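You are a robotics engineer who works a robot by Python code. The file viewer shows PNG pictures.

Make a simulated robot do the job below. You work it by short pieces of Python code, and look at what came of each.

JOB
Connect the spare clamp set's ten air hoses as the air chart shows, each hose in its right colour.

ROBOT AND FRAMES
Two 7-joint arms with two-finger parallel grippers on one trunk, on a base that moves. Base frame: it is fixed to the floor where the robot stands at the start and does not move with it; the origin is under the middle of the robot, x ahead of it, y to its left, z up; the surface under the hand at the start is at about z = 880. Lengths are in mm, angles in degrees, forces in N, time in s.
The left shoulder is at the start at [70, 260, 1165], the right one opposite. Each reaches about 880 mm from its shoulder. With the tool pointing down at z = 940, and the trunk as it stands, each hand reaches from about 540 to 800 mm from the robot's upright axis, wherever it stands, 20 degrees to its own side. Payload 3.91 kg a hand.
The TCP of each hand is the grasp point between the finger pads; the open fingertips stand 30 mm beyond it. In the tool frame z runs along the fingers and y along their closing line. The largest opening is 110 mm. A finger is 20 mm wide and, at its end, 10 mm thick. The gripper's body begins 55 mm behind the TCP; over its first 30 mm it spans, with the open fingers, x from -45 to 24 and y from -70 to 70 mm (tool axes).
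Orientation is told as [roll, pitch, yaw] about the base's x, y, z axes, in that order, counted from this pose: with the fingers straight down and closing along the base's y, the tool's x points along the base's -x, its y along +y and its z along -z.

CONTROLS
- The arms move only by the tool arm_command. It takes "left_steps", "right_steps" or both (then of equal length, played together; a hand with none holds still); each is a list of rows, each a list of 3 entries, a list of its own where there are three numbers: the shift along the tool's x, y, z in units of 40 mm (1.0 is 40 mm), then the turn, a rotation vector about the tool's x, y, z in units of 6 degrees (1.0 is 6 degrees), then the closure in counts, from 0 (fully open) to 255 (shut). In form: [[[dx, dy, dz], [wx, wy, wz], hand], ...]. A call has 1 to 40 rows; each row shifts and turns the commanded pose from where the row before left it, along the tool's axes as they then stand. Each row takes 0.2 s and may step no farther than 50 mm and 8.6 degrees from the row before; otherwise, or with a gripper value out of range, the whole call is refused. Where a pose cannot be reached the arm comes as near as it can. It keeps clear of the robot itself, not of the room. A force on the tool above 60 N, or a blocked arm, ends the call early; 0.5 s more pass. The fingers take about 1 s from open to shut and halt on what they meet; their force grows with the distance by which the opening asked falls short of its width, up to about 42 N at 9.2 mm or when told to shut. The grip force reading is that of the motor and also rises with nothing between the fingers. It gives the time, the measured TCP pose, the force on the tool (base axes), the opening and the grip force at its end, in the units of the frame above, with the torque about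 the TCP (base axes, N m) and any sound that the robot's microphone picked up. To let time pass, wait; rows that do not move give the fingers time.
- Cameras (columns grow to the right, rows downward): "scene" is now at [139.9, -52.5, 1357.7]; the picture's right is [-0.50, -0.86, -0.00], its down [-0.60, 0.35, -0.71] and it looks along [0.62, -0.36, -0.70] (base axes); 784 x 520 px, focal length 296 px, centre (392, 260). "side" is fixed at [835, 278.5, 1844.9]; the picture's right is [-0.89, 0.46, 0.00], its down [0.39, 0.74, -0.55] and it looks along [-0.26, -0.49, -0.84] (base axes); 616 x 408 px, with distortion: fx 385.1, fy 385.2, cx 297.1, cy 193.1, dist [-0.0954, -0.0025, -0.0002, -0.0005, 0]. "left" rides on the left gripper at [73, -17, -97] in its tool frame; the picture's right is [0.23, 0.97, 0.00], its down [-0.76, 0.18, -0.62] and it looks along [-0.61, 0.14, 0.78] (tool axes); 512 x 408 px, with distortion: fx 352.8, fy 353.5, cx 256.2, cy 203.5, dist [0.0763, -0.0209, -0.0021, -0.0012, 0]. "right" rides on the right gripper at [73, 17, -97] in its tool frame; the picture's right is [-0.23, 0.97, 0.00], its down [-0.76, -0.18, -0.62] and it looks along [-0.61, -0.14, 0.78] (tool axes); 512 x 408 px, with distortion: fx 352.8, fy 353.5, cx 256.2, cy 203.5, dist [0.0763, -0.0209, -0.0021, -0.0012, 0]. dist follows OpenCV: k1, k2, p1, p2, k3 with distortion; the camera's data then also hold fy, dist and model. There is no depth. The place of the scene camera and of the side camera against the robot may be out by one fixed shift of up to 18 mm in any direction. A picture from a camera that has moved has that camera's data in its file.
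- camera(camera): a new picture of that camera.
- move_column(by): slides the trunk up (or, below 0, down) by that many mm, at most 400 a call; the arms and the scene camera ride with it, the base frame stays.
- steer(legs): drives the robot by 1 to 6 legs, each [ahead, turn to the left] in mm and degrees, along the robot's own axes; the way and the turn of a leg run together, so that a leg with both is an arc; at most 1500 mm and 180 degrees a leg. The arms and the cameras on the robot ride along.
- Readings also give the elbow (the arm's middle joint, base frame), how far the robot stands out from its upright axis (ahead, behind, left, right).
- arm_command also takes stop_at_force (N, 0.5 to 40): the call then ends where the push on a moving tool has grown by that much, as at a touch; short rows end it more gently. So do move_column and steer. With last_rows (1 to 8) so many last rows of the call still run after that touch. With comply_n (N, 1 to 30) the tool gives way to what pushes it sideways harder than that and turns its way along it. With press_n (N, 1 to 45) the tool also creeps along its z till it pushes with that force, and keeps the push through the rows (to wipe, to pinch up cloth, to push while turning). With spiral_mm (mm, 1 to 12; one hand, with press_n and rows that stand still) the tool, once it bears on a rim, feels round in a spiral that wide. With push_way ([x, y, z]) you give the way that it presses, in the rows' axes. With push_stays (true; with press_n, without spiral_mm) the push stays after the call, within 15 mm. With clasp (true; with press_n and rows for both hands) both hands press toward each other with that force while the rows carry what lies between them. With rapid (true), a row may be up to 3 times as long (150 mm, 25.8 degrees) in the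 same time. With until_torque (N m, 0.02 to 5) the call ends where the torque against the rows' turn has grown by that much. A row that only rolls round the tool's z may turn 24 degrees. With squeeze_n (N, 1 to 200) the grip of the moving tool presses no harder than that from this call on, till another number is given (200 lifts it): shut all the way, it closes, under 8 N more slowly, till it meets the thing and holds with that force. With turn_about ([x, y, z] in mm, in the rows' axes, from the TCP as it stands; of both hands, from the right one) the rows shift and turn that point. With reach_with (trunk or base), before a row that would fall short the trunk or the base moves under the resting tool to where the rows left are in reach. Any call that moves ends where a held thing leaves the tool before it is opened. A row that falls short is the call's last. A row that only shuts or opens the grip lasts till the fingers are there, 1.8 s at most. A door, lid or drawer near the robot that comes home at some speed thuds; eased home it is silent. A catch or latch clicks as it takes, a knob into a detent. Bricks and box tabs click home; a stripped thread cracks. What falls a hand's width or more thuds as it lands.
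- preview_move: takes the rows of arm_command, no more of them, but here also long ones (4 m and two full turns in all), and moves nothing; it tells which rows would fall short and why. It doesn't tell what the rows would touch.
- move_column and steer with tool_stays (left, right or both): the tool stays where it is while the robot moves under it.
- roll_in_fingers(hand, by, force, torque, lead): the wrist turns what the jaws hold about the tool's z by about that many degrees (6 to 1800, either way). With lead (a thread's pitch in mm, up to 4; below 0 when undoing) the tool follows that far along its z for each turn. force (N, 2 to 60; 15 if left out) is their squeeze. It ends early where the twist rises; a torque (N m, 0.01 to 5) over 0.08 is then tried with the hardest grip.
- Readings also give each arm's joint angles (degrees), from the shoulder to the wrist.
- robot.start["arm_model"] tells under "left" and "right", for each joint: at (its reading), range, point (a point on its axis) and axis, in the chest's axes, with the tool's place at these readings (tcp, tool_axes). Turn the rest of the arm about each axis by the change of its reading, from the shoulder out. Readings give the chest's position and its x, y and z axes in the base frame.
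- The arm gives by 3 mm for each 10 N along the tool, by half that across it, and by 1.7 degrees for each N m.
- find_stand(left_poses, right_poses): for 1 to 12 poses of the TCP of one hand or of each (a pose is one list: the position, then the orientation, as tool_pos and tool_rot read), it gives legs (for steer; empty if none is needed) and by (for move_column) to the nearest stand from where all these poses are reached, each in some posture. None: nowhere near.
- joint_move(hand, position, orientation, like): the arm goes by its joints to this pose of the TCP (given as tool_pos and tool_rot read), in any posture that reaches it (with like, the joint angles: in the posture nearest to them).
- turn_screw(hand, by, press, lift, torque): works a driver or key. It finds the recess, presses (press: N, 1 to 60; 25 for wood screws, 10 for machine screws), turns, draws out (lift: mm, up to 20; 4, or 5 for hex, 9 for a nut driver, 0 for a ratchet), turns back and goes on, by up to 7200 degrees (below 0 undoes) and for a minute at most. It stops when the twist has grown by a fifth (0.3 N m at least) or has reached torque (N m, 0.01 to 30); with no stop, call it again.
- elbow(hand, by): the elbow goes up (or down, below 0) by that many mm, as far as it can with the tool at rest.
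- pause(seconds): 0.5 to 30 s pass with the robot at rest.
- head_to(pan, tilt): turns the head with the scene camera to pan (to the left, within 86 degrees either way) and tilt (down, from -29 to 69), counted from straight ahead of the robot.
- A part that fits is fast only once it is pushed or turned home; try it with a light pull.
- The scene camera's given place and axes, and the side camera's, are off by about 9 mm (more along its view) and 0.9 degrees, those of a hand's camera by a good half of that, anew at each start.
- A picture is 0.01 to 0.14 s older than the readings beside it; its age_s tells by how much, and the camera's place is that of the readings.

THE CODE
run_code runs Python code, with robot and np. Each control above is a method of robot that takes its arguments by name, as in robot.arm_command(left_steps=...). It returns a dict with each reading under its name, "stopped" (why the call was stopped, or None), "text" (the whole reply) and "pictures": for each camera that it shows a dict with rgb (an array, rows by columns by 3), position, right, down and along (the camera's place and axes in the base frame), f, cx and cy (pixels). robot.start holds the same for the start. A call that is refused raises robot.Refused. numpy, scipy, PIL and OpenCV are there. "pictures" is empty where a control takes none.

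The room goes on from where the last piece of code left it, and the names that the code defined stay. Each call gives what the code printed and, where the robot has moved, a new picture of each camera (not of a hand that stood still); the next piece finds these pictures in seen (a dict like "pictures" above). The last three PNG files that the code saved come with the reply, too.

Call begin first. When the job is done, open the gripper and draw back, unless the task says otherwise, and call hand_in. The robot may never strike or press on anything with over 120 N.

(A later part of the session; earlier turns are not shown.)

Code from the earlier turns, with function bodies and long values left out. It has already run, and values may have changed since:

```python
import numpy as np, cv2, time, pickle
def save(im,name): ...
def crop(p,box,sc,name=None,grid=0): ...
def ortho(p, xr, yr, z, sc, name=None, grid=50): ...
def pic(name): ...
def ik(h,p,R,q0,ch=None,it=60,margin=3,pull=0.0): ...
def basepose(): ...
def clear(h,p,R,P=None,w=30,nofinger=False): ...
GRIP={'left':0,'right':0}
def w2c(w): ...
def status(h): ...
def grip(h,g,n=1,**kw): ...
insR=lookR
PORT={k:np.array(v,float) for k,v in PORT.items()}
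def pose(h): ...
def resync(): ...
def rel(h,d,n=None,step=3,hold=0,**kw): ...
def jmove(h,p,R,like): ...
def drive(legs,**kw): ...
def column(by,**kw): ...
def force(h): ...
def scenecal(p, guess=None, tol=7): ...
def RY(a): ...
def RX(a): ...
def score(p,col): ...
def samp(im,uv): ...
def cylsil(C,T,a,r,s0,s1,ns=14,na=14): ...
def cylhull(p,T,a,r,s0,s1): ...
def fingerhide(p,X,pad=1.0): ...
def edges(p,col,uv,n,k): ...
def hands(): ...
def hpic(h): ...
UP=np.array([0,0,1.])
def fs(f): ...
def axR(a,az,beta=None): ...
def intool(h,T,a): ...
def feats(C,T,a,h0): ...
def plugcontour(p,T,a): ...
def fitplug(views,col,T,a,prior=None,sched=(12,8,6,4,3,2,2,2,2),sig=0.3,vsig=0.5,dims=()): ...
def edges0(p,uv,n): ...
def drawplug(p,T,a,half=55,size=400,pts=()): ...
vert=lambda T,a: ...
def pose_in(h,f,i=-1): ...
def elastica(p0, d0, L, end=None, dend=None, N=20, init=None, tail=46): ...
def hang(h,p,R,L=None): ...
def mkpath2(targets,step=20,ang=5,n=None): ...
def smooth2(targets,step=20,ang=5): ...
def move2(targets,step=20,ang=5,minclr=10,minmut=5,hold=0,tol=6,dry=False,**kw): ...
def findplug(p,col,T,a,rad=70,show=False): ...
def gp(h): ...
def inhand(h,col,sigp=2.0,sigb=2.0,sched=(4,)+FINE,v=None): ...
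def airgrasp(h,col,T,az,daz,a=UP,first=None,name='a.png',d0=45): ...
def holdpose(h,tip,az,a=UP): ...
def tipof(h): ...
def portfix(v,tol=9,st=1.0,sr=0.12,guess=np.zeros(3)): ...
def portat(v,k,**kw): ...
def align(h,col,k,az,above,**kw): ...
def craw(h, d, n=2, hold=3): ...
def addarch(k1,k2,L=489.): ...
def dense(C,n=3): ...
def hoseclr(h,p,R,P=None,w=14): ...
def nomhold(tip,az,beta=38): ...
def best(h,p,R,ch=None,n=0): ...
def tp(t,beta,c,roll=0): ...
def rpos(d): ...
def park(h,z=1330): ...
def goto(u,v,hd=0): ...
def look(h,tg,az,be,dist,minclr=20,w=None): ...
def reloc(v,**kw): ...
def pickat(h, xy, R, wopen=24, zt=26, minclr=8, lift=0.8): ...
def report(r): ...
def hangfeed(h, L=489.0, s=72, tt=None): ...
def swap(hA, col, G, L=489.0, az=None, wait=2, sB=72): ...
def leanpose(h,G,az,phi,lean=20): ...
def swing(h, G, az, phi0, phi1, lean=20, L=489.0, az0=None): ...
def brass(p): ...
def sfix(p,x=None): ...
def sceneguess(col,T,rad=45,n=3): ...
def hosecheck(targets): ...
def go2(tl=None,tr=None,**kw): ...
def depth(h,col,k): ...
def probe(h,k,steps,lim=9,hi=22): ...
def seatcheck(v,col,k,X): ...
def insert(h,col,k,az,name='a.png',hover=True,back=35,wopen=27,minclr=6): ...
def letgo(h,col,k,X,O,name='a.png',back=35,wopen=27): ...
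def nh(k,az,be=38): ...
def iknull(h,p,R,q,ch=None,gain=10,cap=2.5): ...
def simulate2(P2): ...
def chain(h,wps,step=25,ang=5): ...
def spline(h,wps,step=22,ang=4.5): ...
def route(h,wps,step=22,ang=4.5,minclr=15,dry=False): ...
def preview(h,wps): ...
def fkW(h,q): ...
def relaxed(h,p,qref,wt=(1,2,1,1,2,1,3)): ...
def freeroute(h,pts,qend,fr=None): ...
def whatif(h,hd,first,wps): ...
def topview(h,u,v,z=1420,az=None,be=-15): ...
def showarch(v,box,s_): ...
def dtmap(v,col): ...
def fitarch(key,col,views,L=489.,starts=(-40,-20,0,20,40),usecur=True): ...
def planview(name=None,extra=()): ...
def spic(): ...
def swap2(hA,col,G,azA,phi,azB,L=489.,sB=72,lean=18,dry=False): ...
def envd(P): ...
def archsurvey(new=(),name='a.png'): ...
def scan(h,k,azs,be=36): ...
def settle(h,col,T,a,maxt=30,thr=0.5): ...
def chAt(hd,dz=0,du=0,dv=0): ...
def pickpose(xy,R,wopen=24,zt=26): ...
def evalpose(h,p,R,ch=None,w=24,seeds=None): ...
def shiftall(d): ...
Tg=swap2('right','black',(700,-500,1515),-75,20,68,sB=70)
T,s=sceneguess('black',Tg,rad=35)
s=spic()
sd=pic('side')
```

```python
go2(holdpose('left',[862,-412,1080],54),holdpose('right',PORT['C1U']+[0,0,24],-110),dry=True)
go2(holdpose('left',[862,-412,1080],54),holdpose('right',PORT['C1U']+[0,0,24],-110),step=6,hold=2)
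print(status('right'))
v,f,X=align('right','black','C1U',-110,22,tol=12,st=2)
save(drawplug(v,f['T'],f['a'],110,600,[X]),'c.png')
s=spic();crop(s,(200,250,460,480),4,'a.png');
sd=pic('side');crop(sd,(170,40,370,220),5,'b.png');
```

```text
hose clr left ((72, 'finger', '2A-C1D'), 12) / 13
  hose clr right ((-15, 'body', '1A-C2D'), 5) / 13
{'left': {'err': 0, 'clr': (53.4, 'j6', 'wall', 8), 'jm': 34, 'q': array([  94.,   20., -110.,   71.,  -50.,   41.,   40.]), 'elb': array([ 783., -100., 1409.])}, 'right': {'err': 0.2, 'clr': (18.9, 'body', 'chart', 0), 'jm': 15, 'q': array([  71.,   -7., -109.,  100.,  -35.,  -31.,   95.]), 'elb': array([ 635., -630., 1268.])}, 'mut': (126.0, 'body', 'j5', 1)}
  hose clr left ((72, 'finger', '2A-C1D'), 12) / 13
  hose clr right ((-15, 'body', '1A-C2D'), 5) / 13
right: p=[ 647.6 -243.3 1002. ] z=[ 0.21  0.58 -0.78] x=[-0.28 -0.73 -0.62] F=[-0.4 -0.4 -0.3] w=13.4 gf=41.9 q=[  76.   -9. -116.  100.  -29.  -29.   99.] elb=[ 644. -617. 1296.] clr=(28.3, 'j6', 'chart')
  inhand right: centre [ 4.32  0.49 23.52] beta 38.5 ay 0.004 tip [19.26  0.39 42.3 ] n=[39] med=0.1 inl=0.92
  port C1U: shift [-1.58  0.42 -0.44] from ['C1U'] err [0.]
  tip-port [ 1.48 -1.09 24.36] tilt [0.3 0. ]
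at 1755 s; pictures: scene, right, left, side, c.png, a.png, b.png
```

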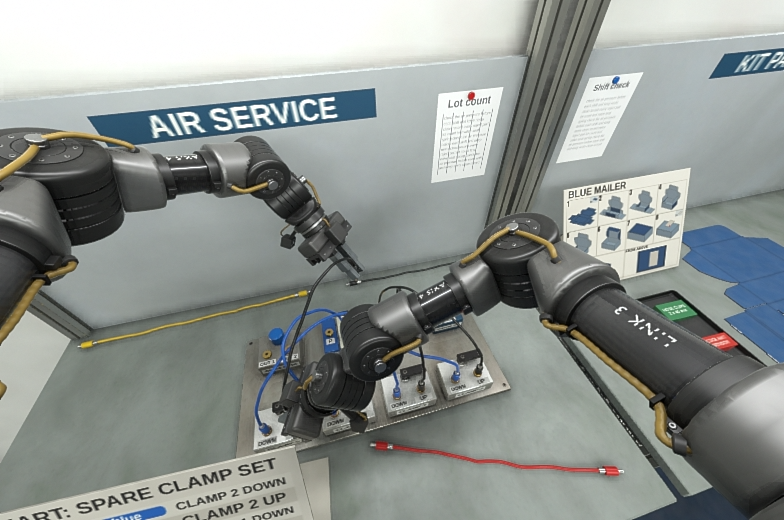

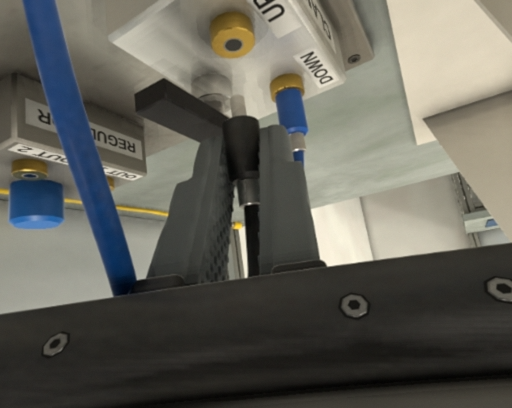

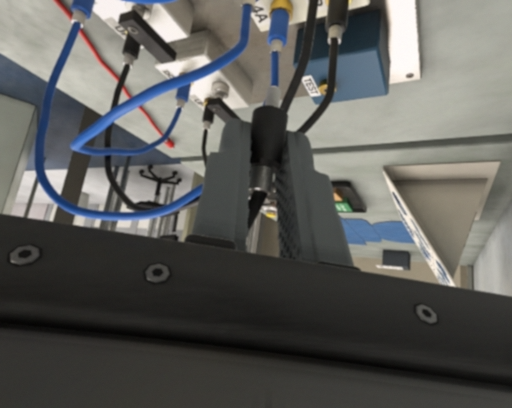

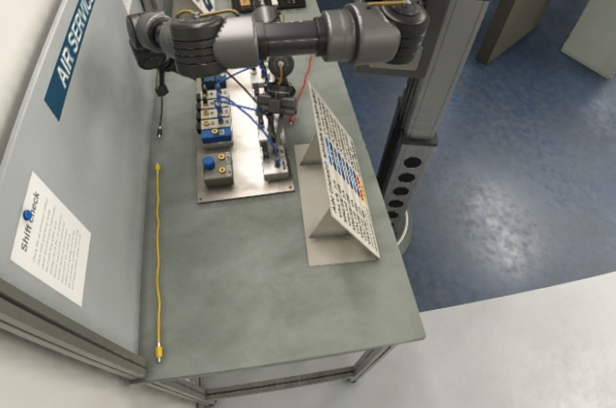

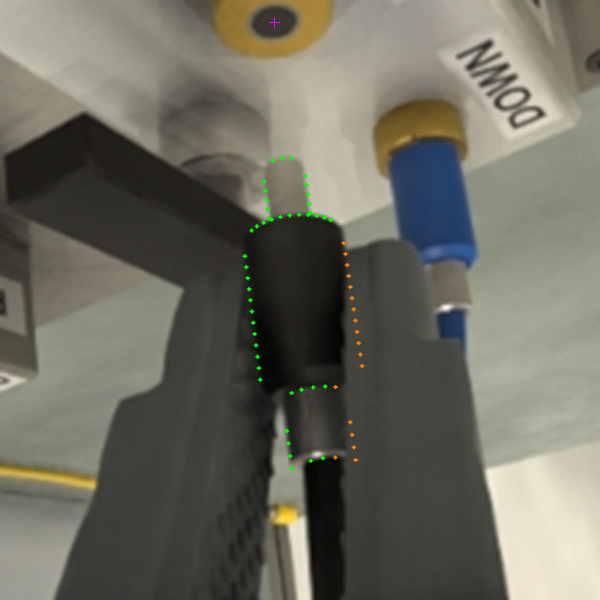

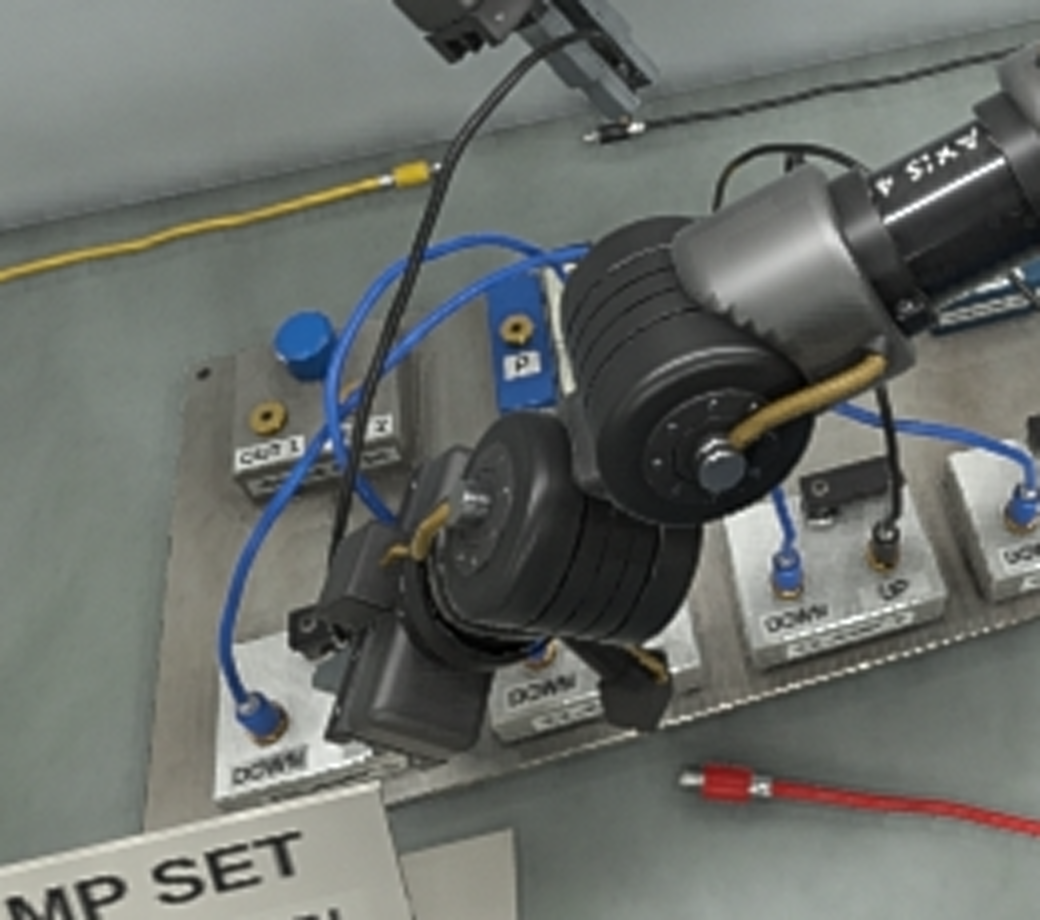

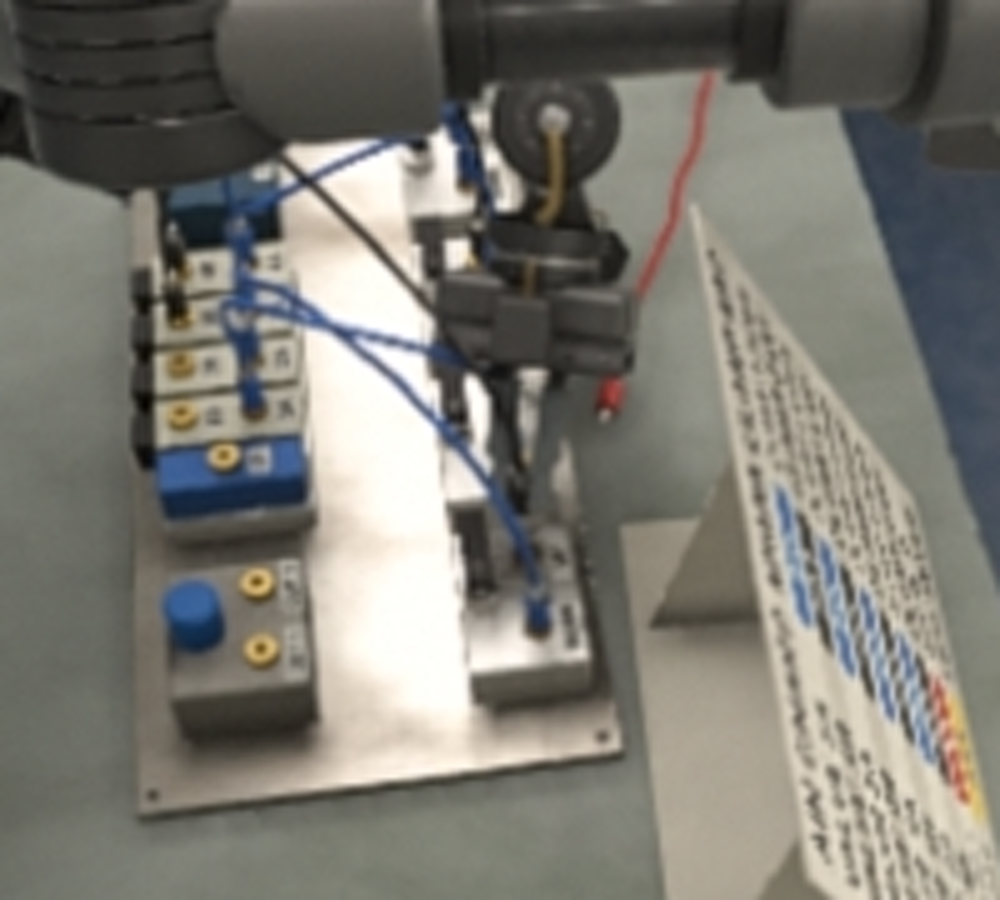

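```python
insert('right','black','C1U',-110,hover=False)
print(status('right'))
s=spic();crop(s,(200,250,460,480),4,'b.png');
```

```text
inhand right: centre [ 4.34  0.5  23.49] beta 38.5 ay 0.003 tip [19.29  0.42 42.26] n=[39] med=0.11 inl=0.95
  port C1U: shift [-1.58  0.42 -0.44] from ['C1U'] err [0.]
  tip-port [ 1.43 -1.12 24.37] tilt [0.4 0. ]
  inhand right: centre [ 4.3   0.5  23.56] beta 38.6 ay 0.004 tip [19.26  0.39 42.32] n=[39] med=0.11 inl=0.97
  port C1U: shift [-2.36  0.71 -0.56] from ['C1U'] err [0.]
  tip-port [ 0.83 -0.24  7.08] tilt [-0.  0.]
   >> ['heard: snap']
   in:2.2/2N push:6.3/5N push:7.4/8N push:8.6/13N push:12.3/11N push:14.0/12N push:14.0/17N ease:14.0/3N [1.4 1.6 2.8]
  seated C1U black
right: p=[ 637.3 -261.6  990.8] z=[ 0.21  0.58 -0.78] x=[-0.27 -0.73 -0.62] F=[-0.3  0.9 -0.1] w=27.5 gf=0.1 q=[  74.   -6. -117.  103.  -27.  -31.   96.] elb=[ 641. -638. 1282.] clr=(34.9, 'body', 'chart')
at 1775 s; pictures: scene, right, side, a.png, b.png
```

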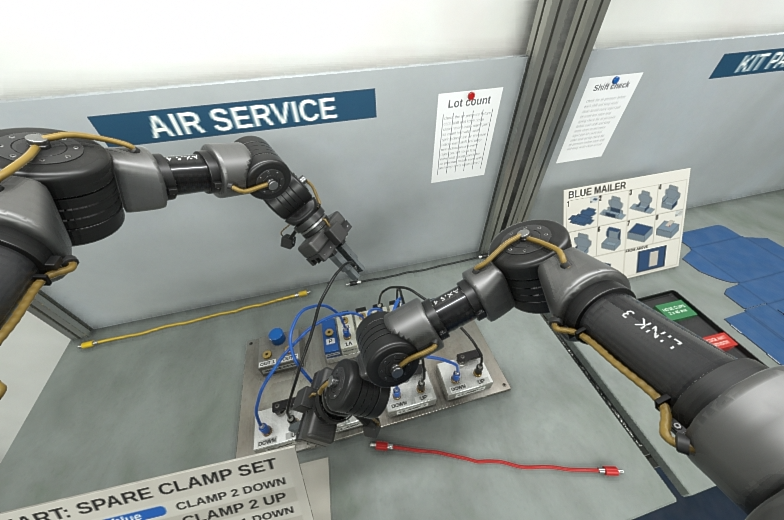

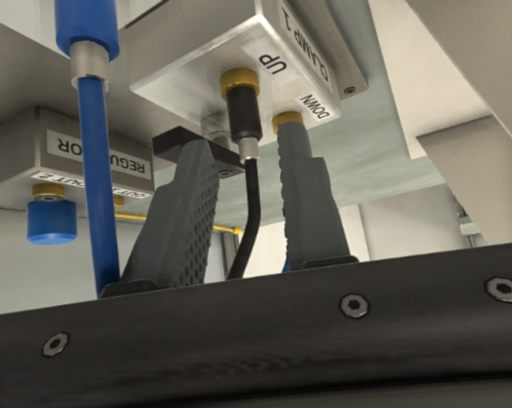

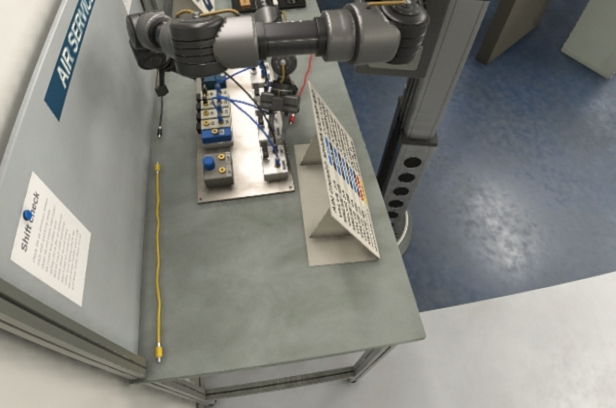

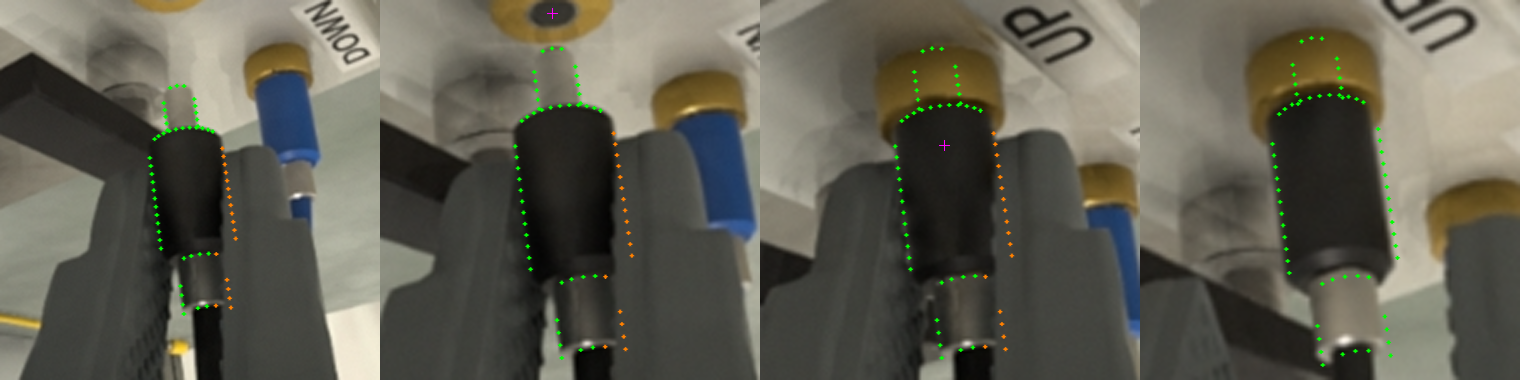

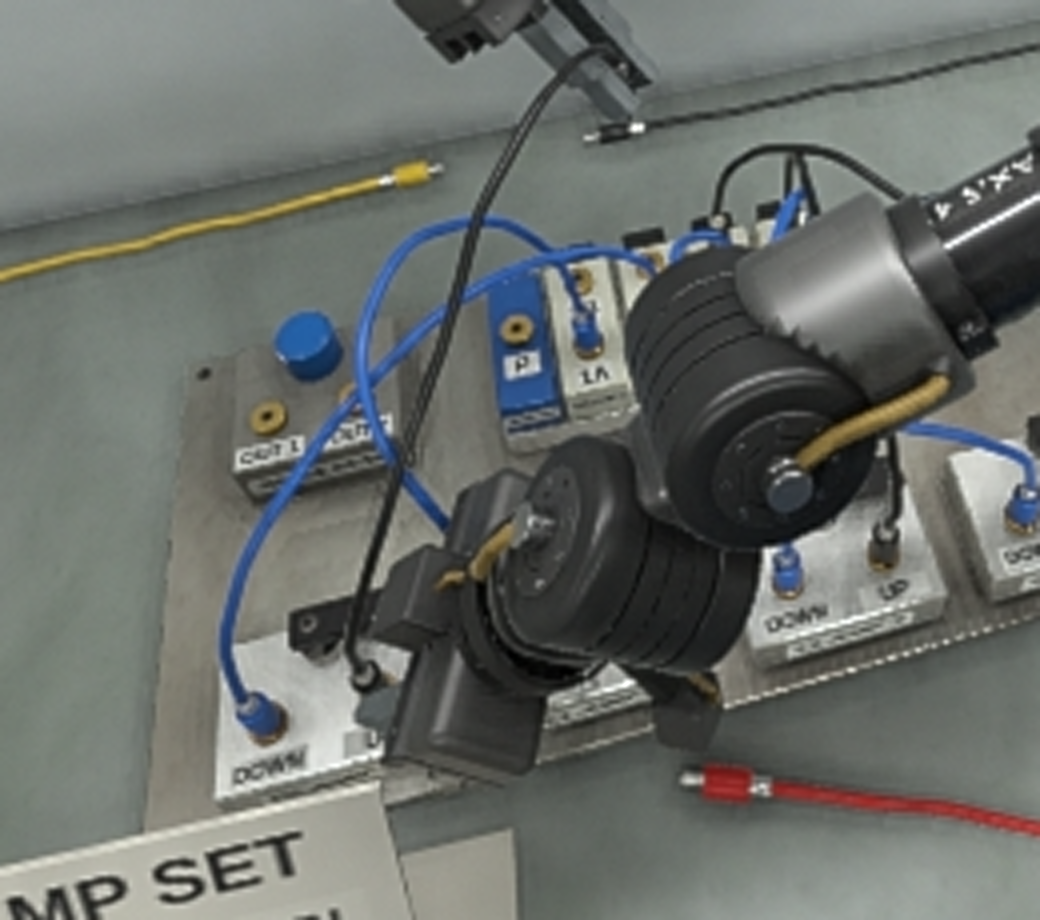

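```python
p,R=pose('right')
go2(None,(p-R[:,2]*18,R),step=6)
grip('right',w2c(8),n=3)
p1=p-R[:,2]*75;p2=p1+[15,-60,130]
go2(None,(p1,R),dry=True)
go2(None,(p1,R),step=10)
go2(None,(p2,insR(-102,38)),dry=True)
```

```text
hose clr right ((-8, 'body', '1A-C2D'), 0) / 6
  hose clr right ((5, 'body', '1A-C2D'), 0) / 12
{'right': {'err': 0.1, 'clr': (5.0, 'body', 'chart', 4), 'jm': 19, 'q': array([  79.,    1., -110.,  117.,  -37.,  -34.,  103.]), 'elb': array([ 642., -685., 1316.])}, 'mut': (144.9, 'body', 'body', 6)}
  hose clr right ((5, 'body', '1A-C2D'), 0) / 12
Traceback (most recent call last):
  File "code134", line 6, in <module>
    go2(None,(p1,R),step=10)
    ~~~^^^^^^^^^^^^^^^^^^^^^
  File "code56", line 7, in go2
    T={h:t for h,t in(('left',tl),('right',tr)) if t is not None};hosecheck(T);return move2(T,**kw)
                                                                                      ~~~~~^^^^^^^^
  File "code37", line 36, in move2
    if sm['mut'][0]<minmut or any(sm[h]['clr'][0]<minclr or sm[h]['err']>8 for h in P2): raise Stop('check: '+str(sm))
                                                                                         ^^^^^^^^^^^^^^^^^^^^^^^^^^^^^
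Stop: check: {'right': {'err': 0.1, 'clr': (5.1, 'body', 'chart', 8), 'jm': 19, 'q': array([  77.,    2., -108.,  117.,  -39.,  -34.,  102.]), 'elb': array([ 639., -689., 1305.])}, 'mut': (144.9, 'body', 'body', 11)}
at 1781 s; pictures: scene, right, side
```

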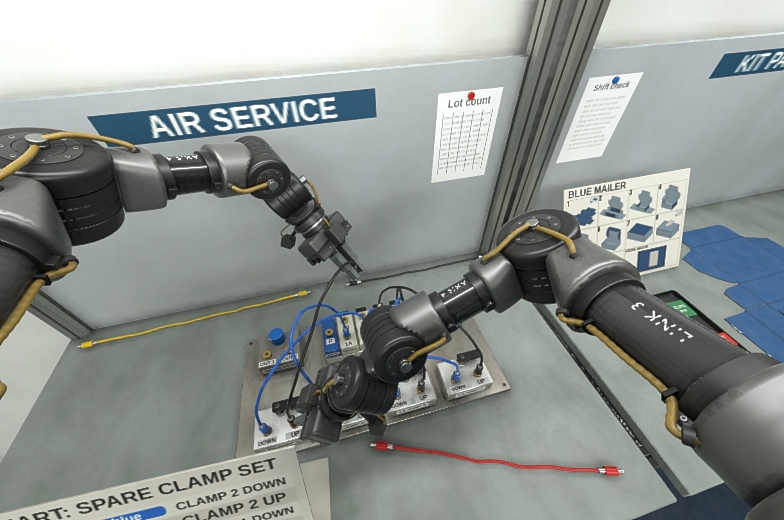

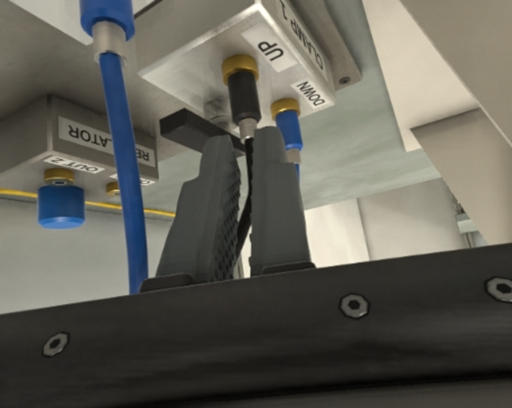

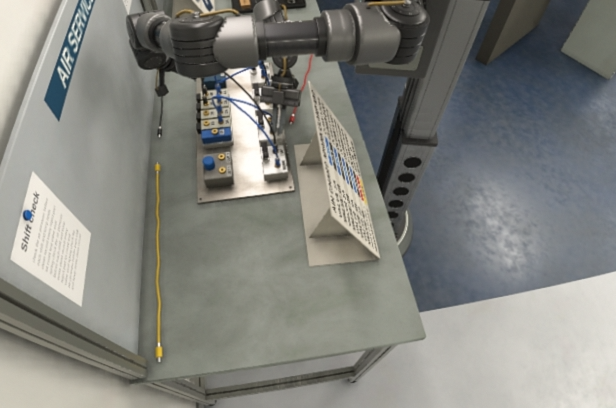

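```python
print(pose('right')[0])
for tgt,az in (((630,-320,1035),-102),((626,-325,1025),-104),((630,-330,1030),-100)):
    go2(None,(tgt,insR(az,38)),dry=True)
```

```text
[ 633.91 -272.67 1005.19]
  hose clr right ((3, 'finger', '1A-C2D'), 5) / 12
{'right': {'err': 0.3, 'clr': (20.7, 'body', 'chart', 2), 'jm': 19, 'q': array([  79.,    4., -112.,  113.,  -33.,  -25.,   91.]), 'elb': array([ 637., -705., 1314.])}, 'mut': (137.0, 'body', 'body', 6)}
  hose clr right ((4, 'finger', '1A-C2D'), 5) / 12
{'right': {'err': 0.3, 'clr': (21.5, 'body', 'chart', 2), 'jm': 19, 'q': array([  78.,    5., -113.,  114.,  -32.,  -27.,   91.]), 'elb': array([ 634., -710., 1304.])}, 'mut': (146.8, 'body', 'body', 6)}
  hose clr right ((2, 'finger', '1A-C2D'), 5) / 13
{'right': {'err': 0.2, 'clr': (22.8, 'body', 'chart', 2), 'jm': 19, 'q': array([  78.,    6., -112.,  113.,  -32.,  -23.,   87.]), 'elb': array([ 633., -717., 1309.])}, 'mut': (138.6, 'body', 'body', 8)}
at 1781 s; pictures: none, as the robot has not moved
```

```python
go2(None,((625,-325,1028),insR(-104,38)),step=8)
go2(None,((630,-365,1130),insR(-100,38)),step=14)
go2(None,((660,-520,1290),insR(-105,38)))
print(status('right'))
s=spic();crop(s,(200,230,460,460),4,'a.png');
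```

```text
hose clr right ((4, 'finger', '1A-C2D'), 5) / 12
  hose clr right ((11, 'body', '4A-C3D'), 4) / 20
  hose clr right ((44, 'body', '4A-C3D'), 0) / 38
right: p=[ 660.3 -520.  1289.9] z=[ 0.16  0.6  -0.79] x=[-0.2  -0.76 -0.62] F=[ 0.4  0.3 -0.6] w=8.7 gf=0.0 q=[ 117.   38. -106.  129.  -38.   13.  102.] elb=[ 507. -888. 1535.] clr=(303.5, 'body', 'chart')
at 1796 s; pictures: scene, right, side, a.png
```

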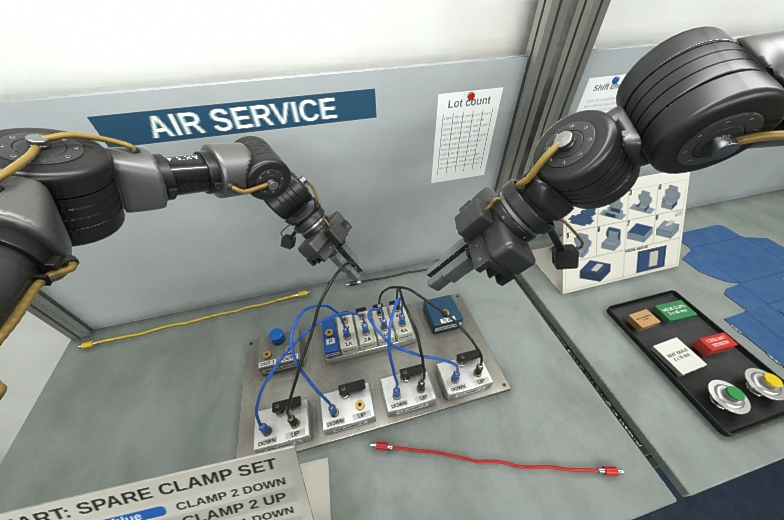

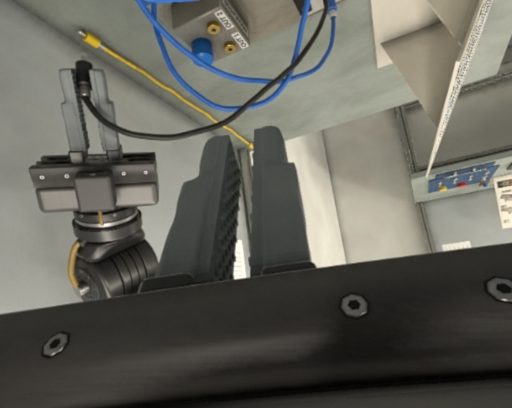

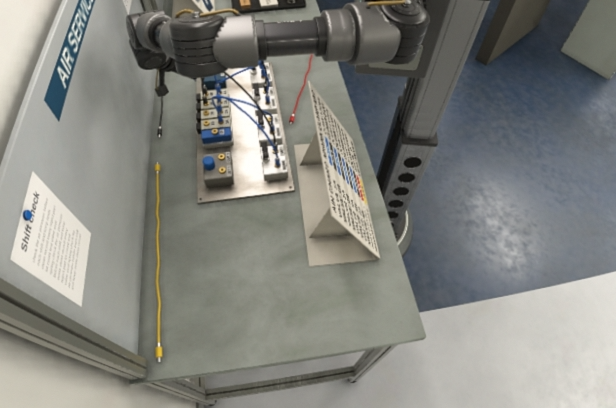

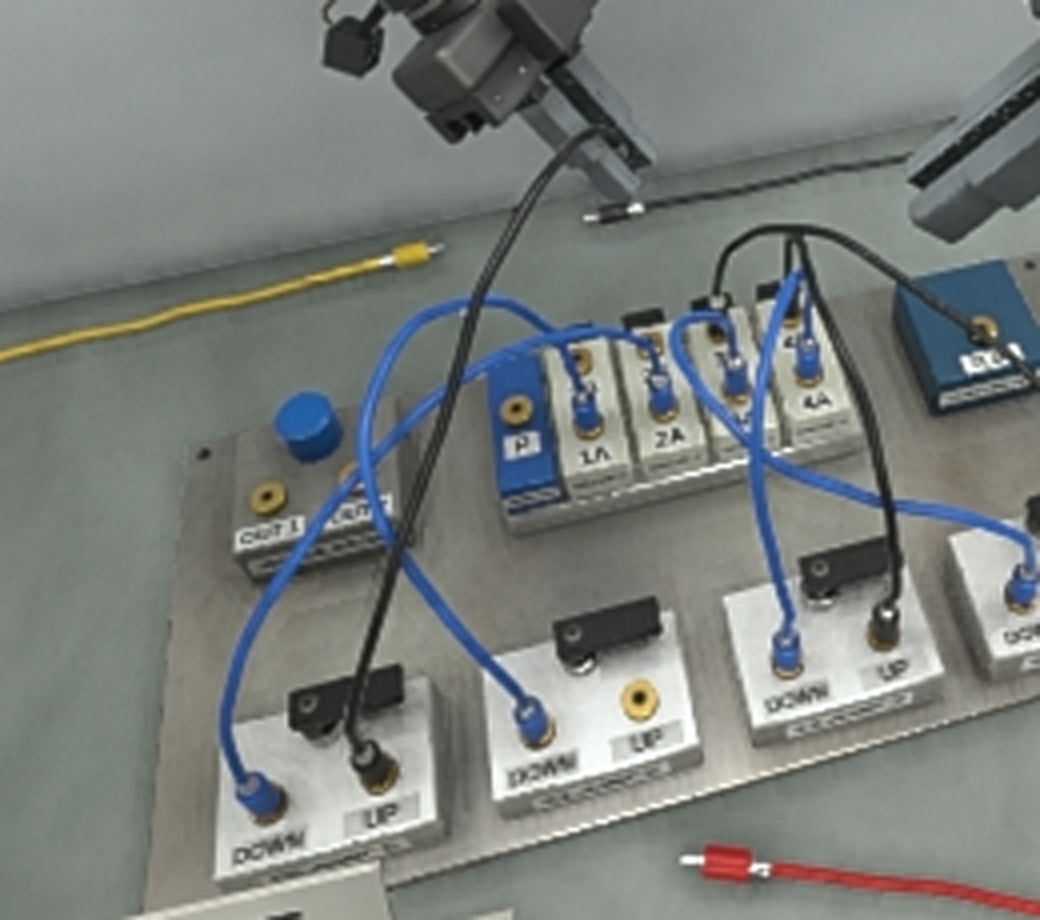

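```python
go2(holdpose('left',PORT['2B']+[5,0,60],49),None,step=12)
go2(holdpose('left',PORT['2B']+[-1,0,22],49),None,step=8,hold=2)
s=spic();crop(s,(200,230,460,460),4,'b.png');
insert('left','black','2B',49,hover=False)
print(status('left'));addarch('2B','C1U');
```

```text
hose clr left ((35, 'finger', '2A-C1D'), 11) / 13
  hose clr left ((13, 'body', '1A-C2D'), 8) / 9
  inhand left: centre [ 4.51  1.19 24.18] beta 37.8 ay 0.003 tip [19.24  1.11 43.14] n=[41] med=0.16 inl=0.93
  port 2B: shift [-0.06  0.13 -0.09] from ['2B'] err [0.]
  tip-port [-0.61 -0.05 22.01] tilt [-0.2 -0.3]
  inhand left: centre [ 4.51  1.15 24.21] beta 38.0 ay 0.006 tip [19.27  1.01 43.14] n=[41] med=0.15 inl=0.9
  port 2B: shift [ 0.07  0.63 -0.87] from ['2B'] err [0.]
  tip-port [-0.19 -0.42  7.75] tilt [ 0.1 -0.2]
   >> ['heard: snap']
   in:3.4/3N push:6.1/6N push:7.7/11N push:11.3/9N push:11.8/12N push:12.3/16N push:12.3/21N ease:12.2/5N ease:12.2/1N [ 1.7 -0.4  0.9]
  seated 2B black
left: p=[ 875.5 -385.9 1011.5] z=[-0.4  -0.46 -0.79] x=[ 0.52  0.59 -0.61] F=[-0.1 -0.9 -0.8] w=27.5 gf=0.0 q=[  84.   13. -121.   54.  -42.   48.   28.] elb=[ 777. -141. 1344.] clr=(36.1, 'j6', 'wall')
at 1824 s; pictures: scene, left, side, b.png, a.png
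```

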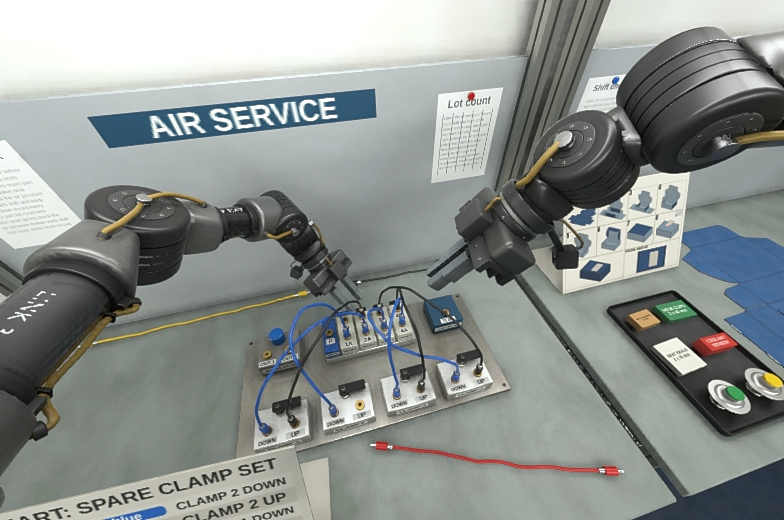

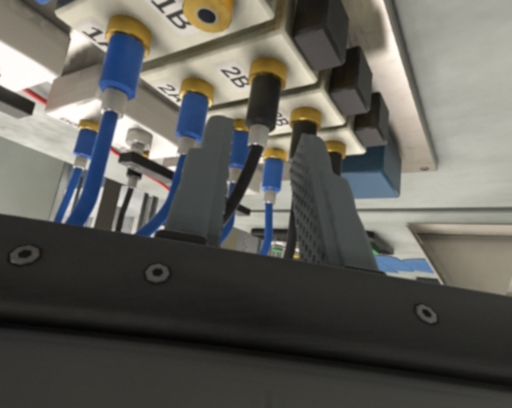

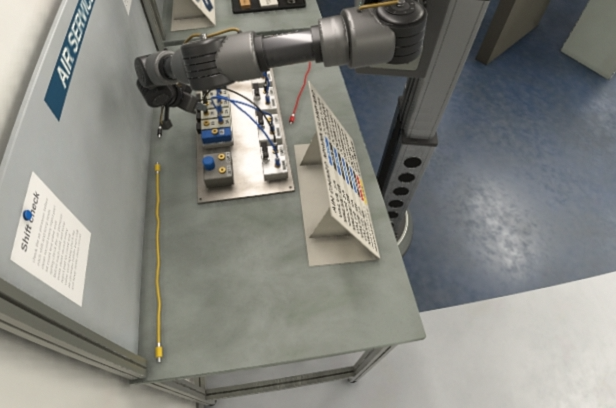

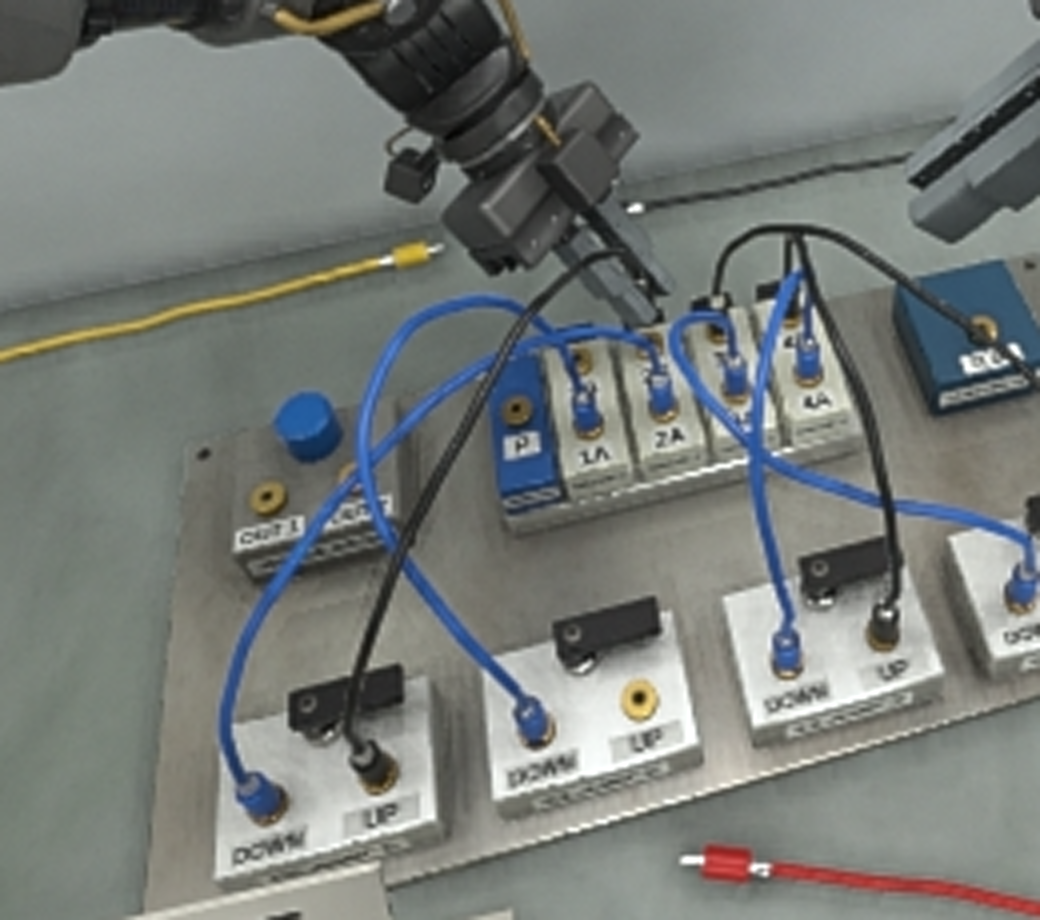

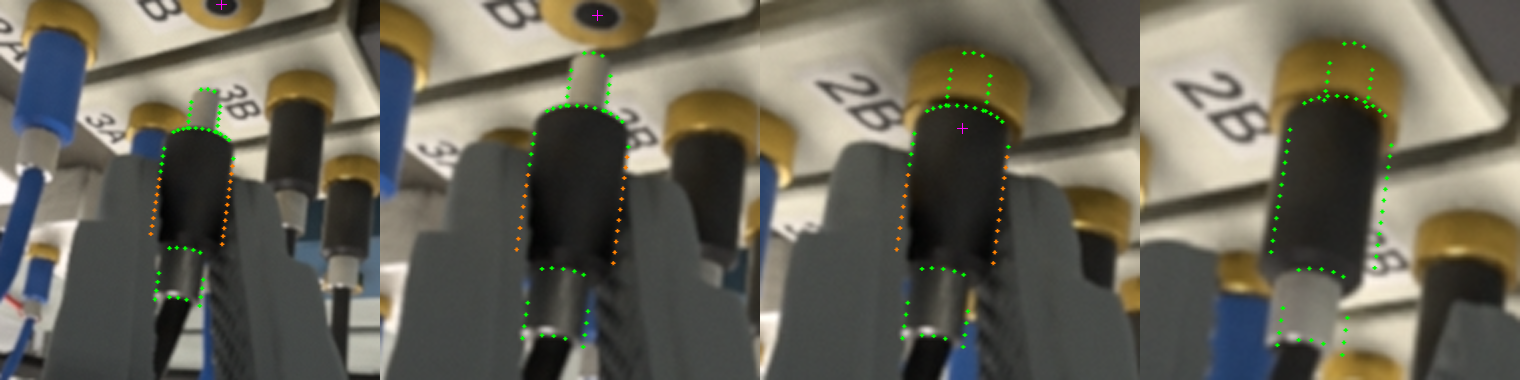

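```python
p,R=pose('left')
go2((p-R[:,2]*22,R),None,step=6)
go2((p+[20,30,110],insR(58,36)),None,step=14)
go2(((860,-250,1260),insR(75,32)),None)
archsurvey(new=('2B-C1U','3B-C4U'))
planview('b.png');
```

```text
hose clr left ((16, 'finger', '2B-C1U'), 0) / 7
  hose clr left ((25, 'finger', '2B-C1U'), 0) / 18
  hose clr left ((57, 'finger', '2B-C1U'), 0) / 30
2A-C1D 26.8 [[807.0, -398.0, 1021.0], [793.0, -357.0, 1062.0], [765.0, -309.0, 1082.0], [729.0, -261.0, 1082.0], [694.0, -217.0, 1064.0], [664.0, -184.0, 1025.0]]
1A-C2D 50.5 [[815.0, -356.0, 1023.0], [813.0, -331.0, 1077.0], [782.0, -301.0, 1118.0], [735.0, -269.0, 1111.0], [692.0, -274.0, 1071.0], [662.0, -294.0, 1023.0]]
3A-C4D 38.3 [[807.0, -448.0, 1022.0], [780.0, -421.0, 1065.0], [726.0, -423.0, 1084.0], [679.0, -455.0, 1074.0], [657.0, -504.0, 1051.0], [649.0, -553.0, 1018.0]]
4A-C3D 58.4 [[806.0, -501.0, 1023.0], [786.0, -493.0, 1077.0], [750.0, -474.0, 1119.0], [700.0, -446.0, 1122.0], [662.0, -432.0, 1081.0], [644.0, -438.0, 1025.0]]
4B-C3U 46.0 [[853.0, -503.0, 1023.0], [823.0, -499.0, 1072.0], [775.0, -489.0, 1103.0], [718.0, -487.0, 1109.0], [670.0, -493.0, 1078.0], [646.0, -493.0, 1024.0]]
3B-C4U 28.2 [[851.0, -461.0, 1023.0], [827.0, -481.0, 1073.0], [786.0, -514.0, 1094.0], [743.0, -551.0, 1081.0], [707.0, -588.0, 1054.0], [671.0, -617.0, 1017.0]]
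2B-C1U 33.1 [[844.0, -403.0, 1021.0], [814.0, -381.0, 1067.0], [772.0, -348.0, 1091.0], [725.0, -311.0, 1088.0], [686.0, -273.0, 1067.0], [659.0, -242.0, 1024.0]]
at 1852 s; pictures: scene, right, left, side, a.png, b.png
```

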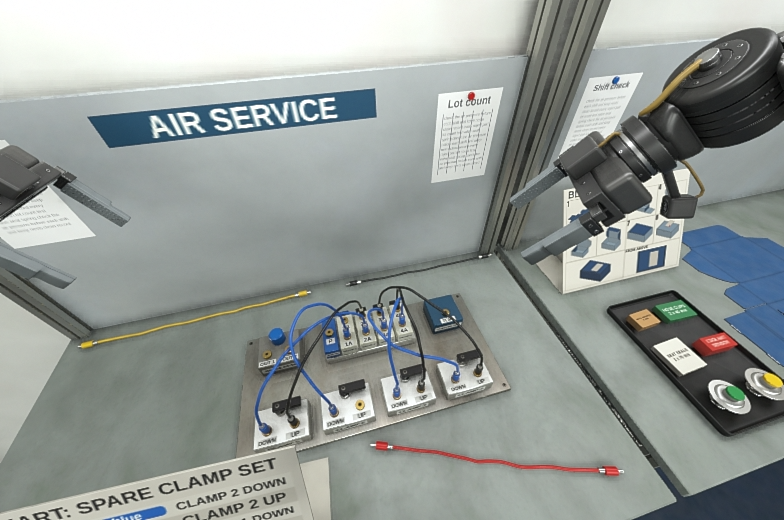

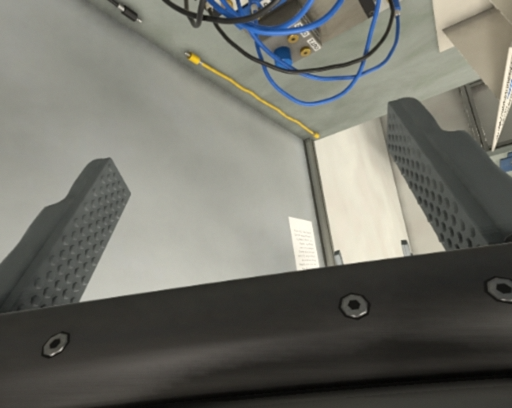

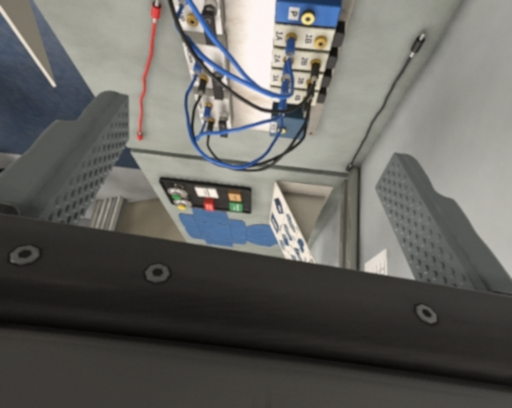

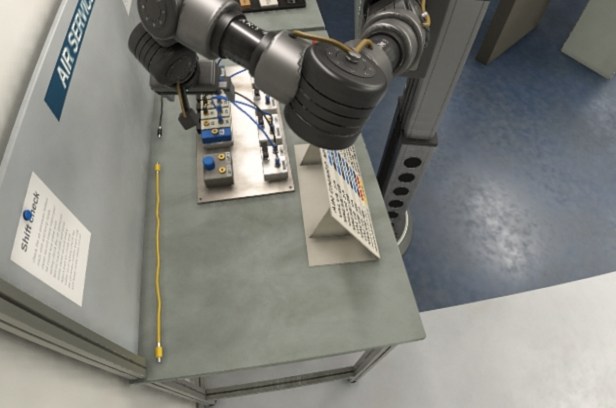

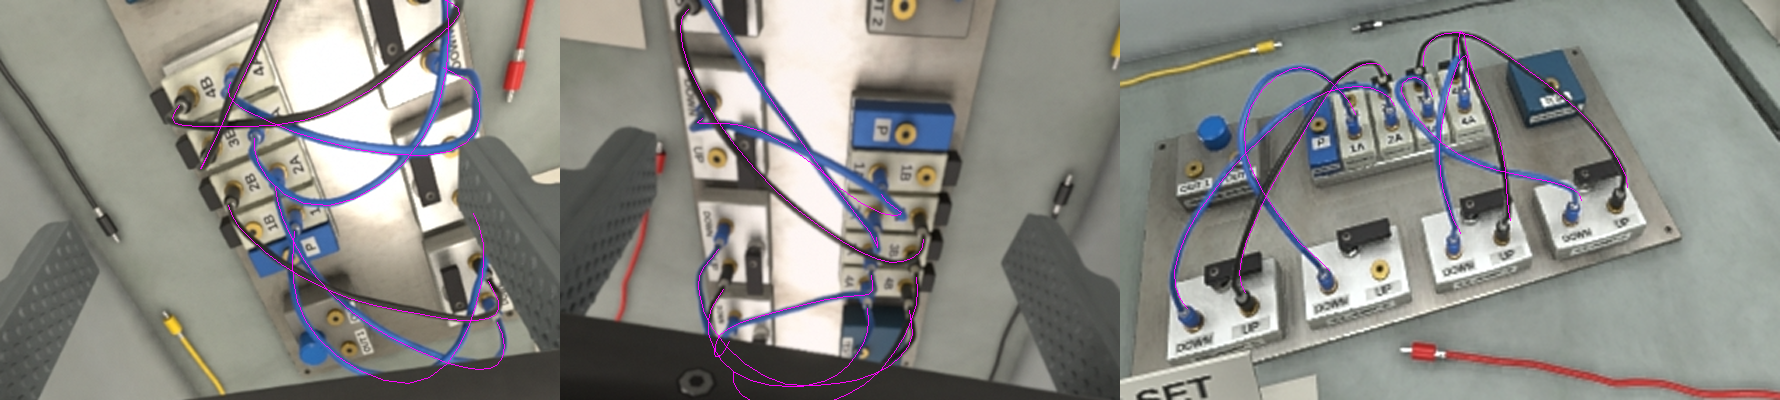

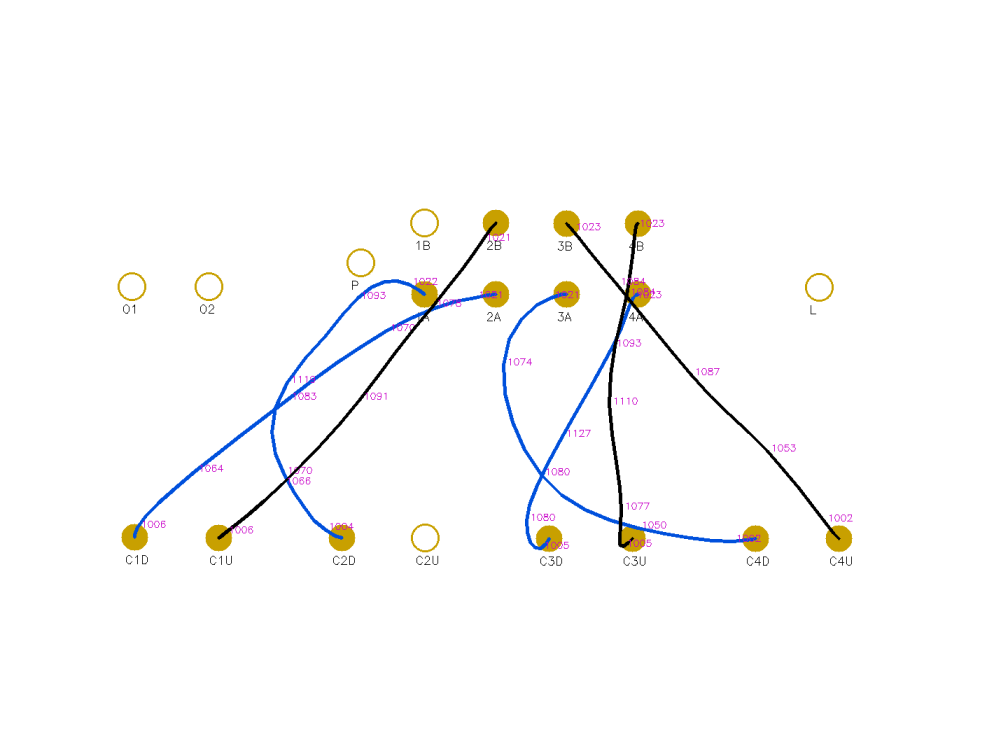

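```python
sd=[np.array([78,16,-126,49,-45,9,73.])]
for hd in (-28,-31,-34):
  for dz in (0,-50):
    for be in (5,10,15):
        R=insR(90,be);p=pickpose((975,-458),R,110)
        q,e,P=ik('left',p,R,sd[0],chAt(hd,dz));print(hd,dz,be,q.round(),round(e,1),P[3].round(),clear('left',p,R,P,110,True),hoseclr('left',p,R,P,110)[0])
print(basepose())
```

```text
-28 0 5 [  74.    3. -134.   23.  -47.   33.   68.] 0.1 [ 769. -322. 1271.] (-3.0, 'body', 'wall') (42, 'body', 'plug3B')
-28 0 10 [  76.   10. -127.   34.  -44.   25.   68.] 0.0 [ 792. -285. 1285.] (-3.0, 'body', 'wall') (42, 'body', 'plug2B')
-28 0 15 [  76.   15. -123.   41.  -40.   22.   69.] 0.0 [ 803. -255. 1289.] (-3.0, 'body', 'wall') (40, 'body', 'plug3B')
-28 -50 5 [  82.    9. -127.   40.  -52.   25.   70.] 0.0 [ 799. -293. 1275.] (-3.0, 'body', 'wall') (42, 'body', 'plug3B')
-28 -50 10 [  82.   14. -124.   47.  -48.   21.   71.] 0.3 [ 812. -261. 1280.] (-3.0, 'body', 'wall') (42, 'body', 'plug2B')
-28 -50 15 [  82.   19. -121.   52.  -44.   19.   71.] 0.3 [ 819. -233. 1280.] (-3.0, 'body', 'wall') (40, 'body', 'plug3B')
-31 0 5 [  76.   11. -128.   36.  -48.   24.   70.] 0.0 [ 799. -304. 1289.] (-3.0, 'body', 'wall') (42, 'body', 'plug3B')
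-31 0 10 [  77.   17. -124.   43.  -44.   20.   70.] 0.1 [ 813. -272. 1295.] (-3.0, 'body', 'wall') (42, 'body', 'plug2B')
-31 0 15 [  76.   21. -122.   48.  -39.   18.   70.] 0.2 [ 821. -245. 1296.] (-3.0, 'body', 'wall') (40, 'body', 'plug3B')
-31 -50 5 [  83.   16. -125.   48.  -52.   20.   72.] 0.2 [ 819. -281. 1284.] (-3.0, 'body', 'wall') (42, 'body', 'plug3B')
-31 -50 10 [  83.   21. -122.   53.  -48.   17.   73.] 0.2 [ 828. -252. 1286.] (-3.0, 'body', 'wall') (42, 'body', 'plug2B')
-31 -50 15 [  82.   25. -120.   58.  -43.   16.   72.] 0.0 [ 833. -226. 1285.] (-3.0, 'body', 'wall') (40, 'body', 'plug3B')
-34 0 5 [  77.   18. -126.   44.  -47.   19.   72.] 0.1 [ 820. -292. 1300.] (-3.0, 'body', 'wall') (42, 'body', 'plug3B')
-34 0 10 [  77.   23. -123.   50.  -43.   17.   72.] 0.1 [ 830. -264. 1302.] (-3.0, 'body', 'wall') (42, 'body', 'plug2B')
-34 0 15 [  77.   27. -121.   54.  -38.   15.   71.] 0.0 [ 835. -238. 1302.] (-3.0, 'body', 'wall') (40, 'body', 'plug3B')
-34 -50 5 [  84.   22. -124.   54.  -51.   17.   74.] 0.2 [ 835. -273. 1291.] (-3.0, 'body', 'wall') (42, 'body', 'plug3B')
-34 -50 10 [  83.   26. -121.   59.  -47.   15.   74.] 0.0 [ 842. -246. 1291.] (-3.0, 'body', 'wall') (42, 'body', 'plug2B')
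-34 -50 15 [  83.   30. -119.   63.  -43.   13.   73.] 0.0 [ 846. -220. 1288.] (-3.0, 'body', 'wall') (40, 'body', 'plug3B')
[ 267.17 -341.96  -14.  ]
at 1852 s; pictures: none, as the robot has not moved
```

```python
drive([[0,-17]])
GRIP['left']=0
Rp=insR(90,8);pp=pickpose((962,-456),Rp,110)
go2(((930,-400,1190),RY(-4)@insR(90,12)),None)
go2((pp-Rp[:,2]*85,Rp),None,hold=2,minclr=5)
print(status('left'))
v=hpic('left');ortho(v,(880,1075),(-600,-370),883,4,'a.png',grid=20);
```

```text
base [ 270.35 -346.18  -30.9 ]
  hose clr left ((105, 'finger', '2B-C1U'), 36) / 40
  hose clr left ((33, 'finger', 'plug3B'), 28) / 35
left: p=[ 961.6 -440.9  995.6] z=[ 0.   -0.14 -0.99] x=[-0.    0.99 -0.14] F=[ 0.3 -0.4  0.1] w=109.7 gf=0.0 q=[  88.   24. -123.   65.  -50.   14.   77.] elb=[ 838. -232. 1373.] clr=(10.5, 'body', 'wall')
at 1862 s; pictures: scene, right, left, side, a.png
```

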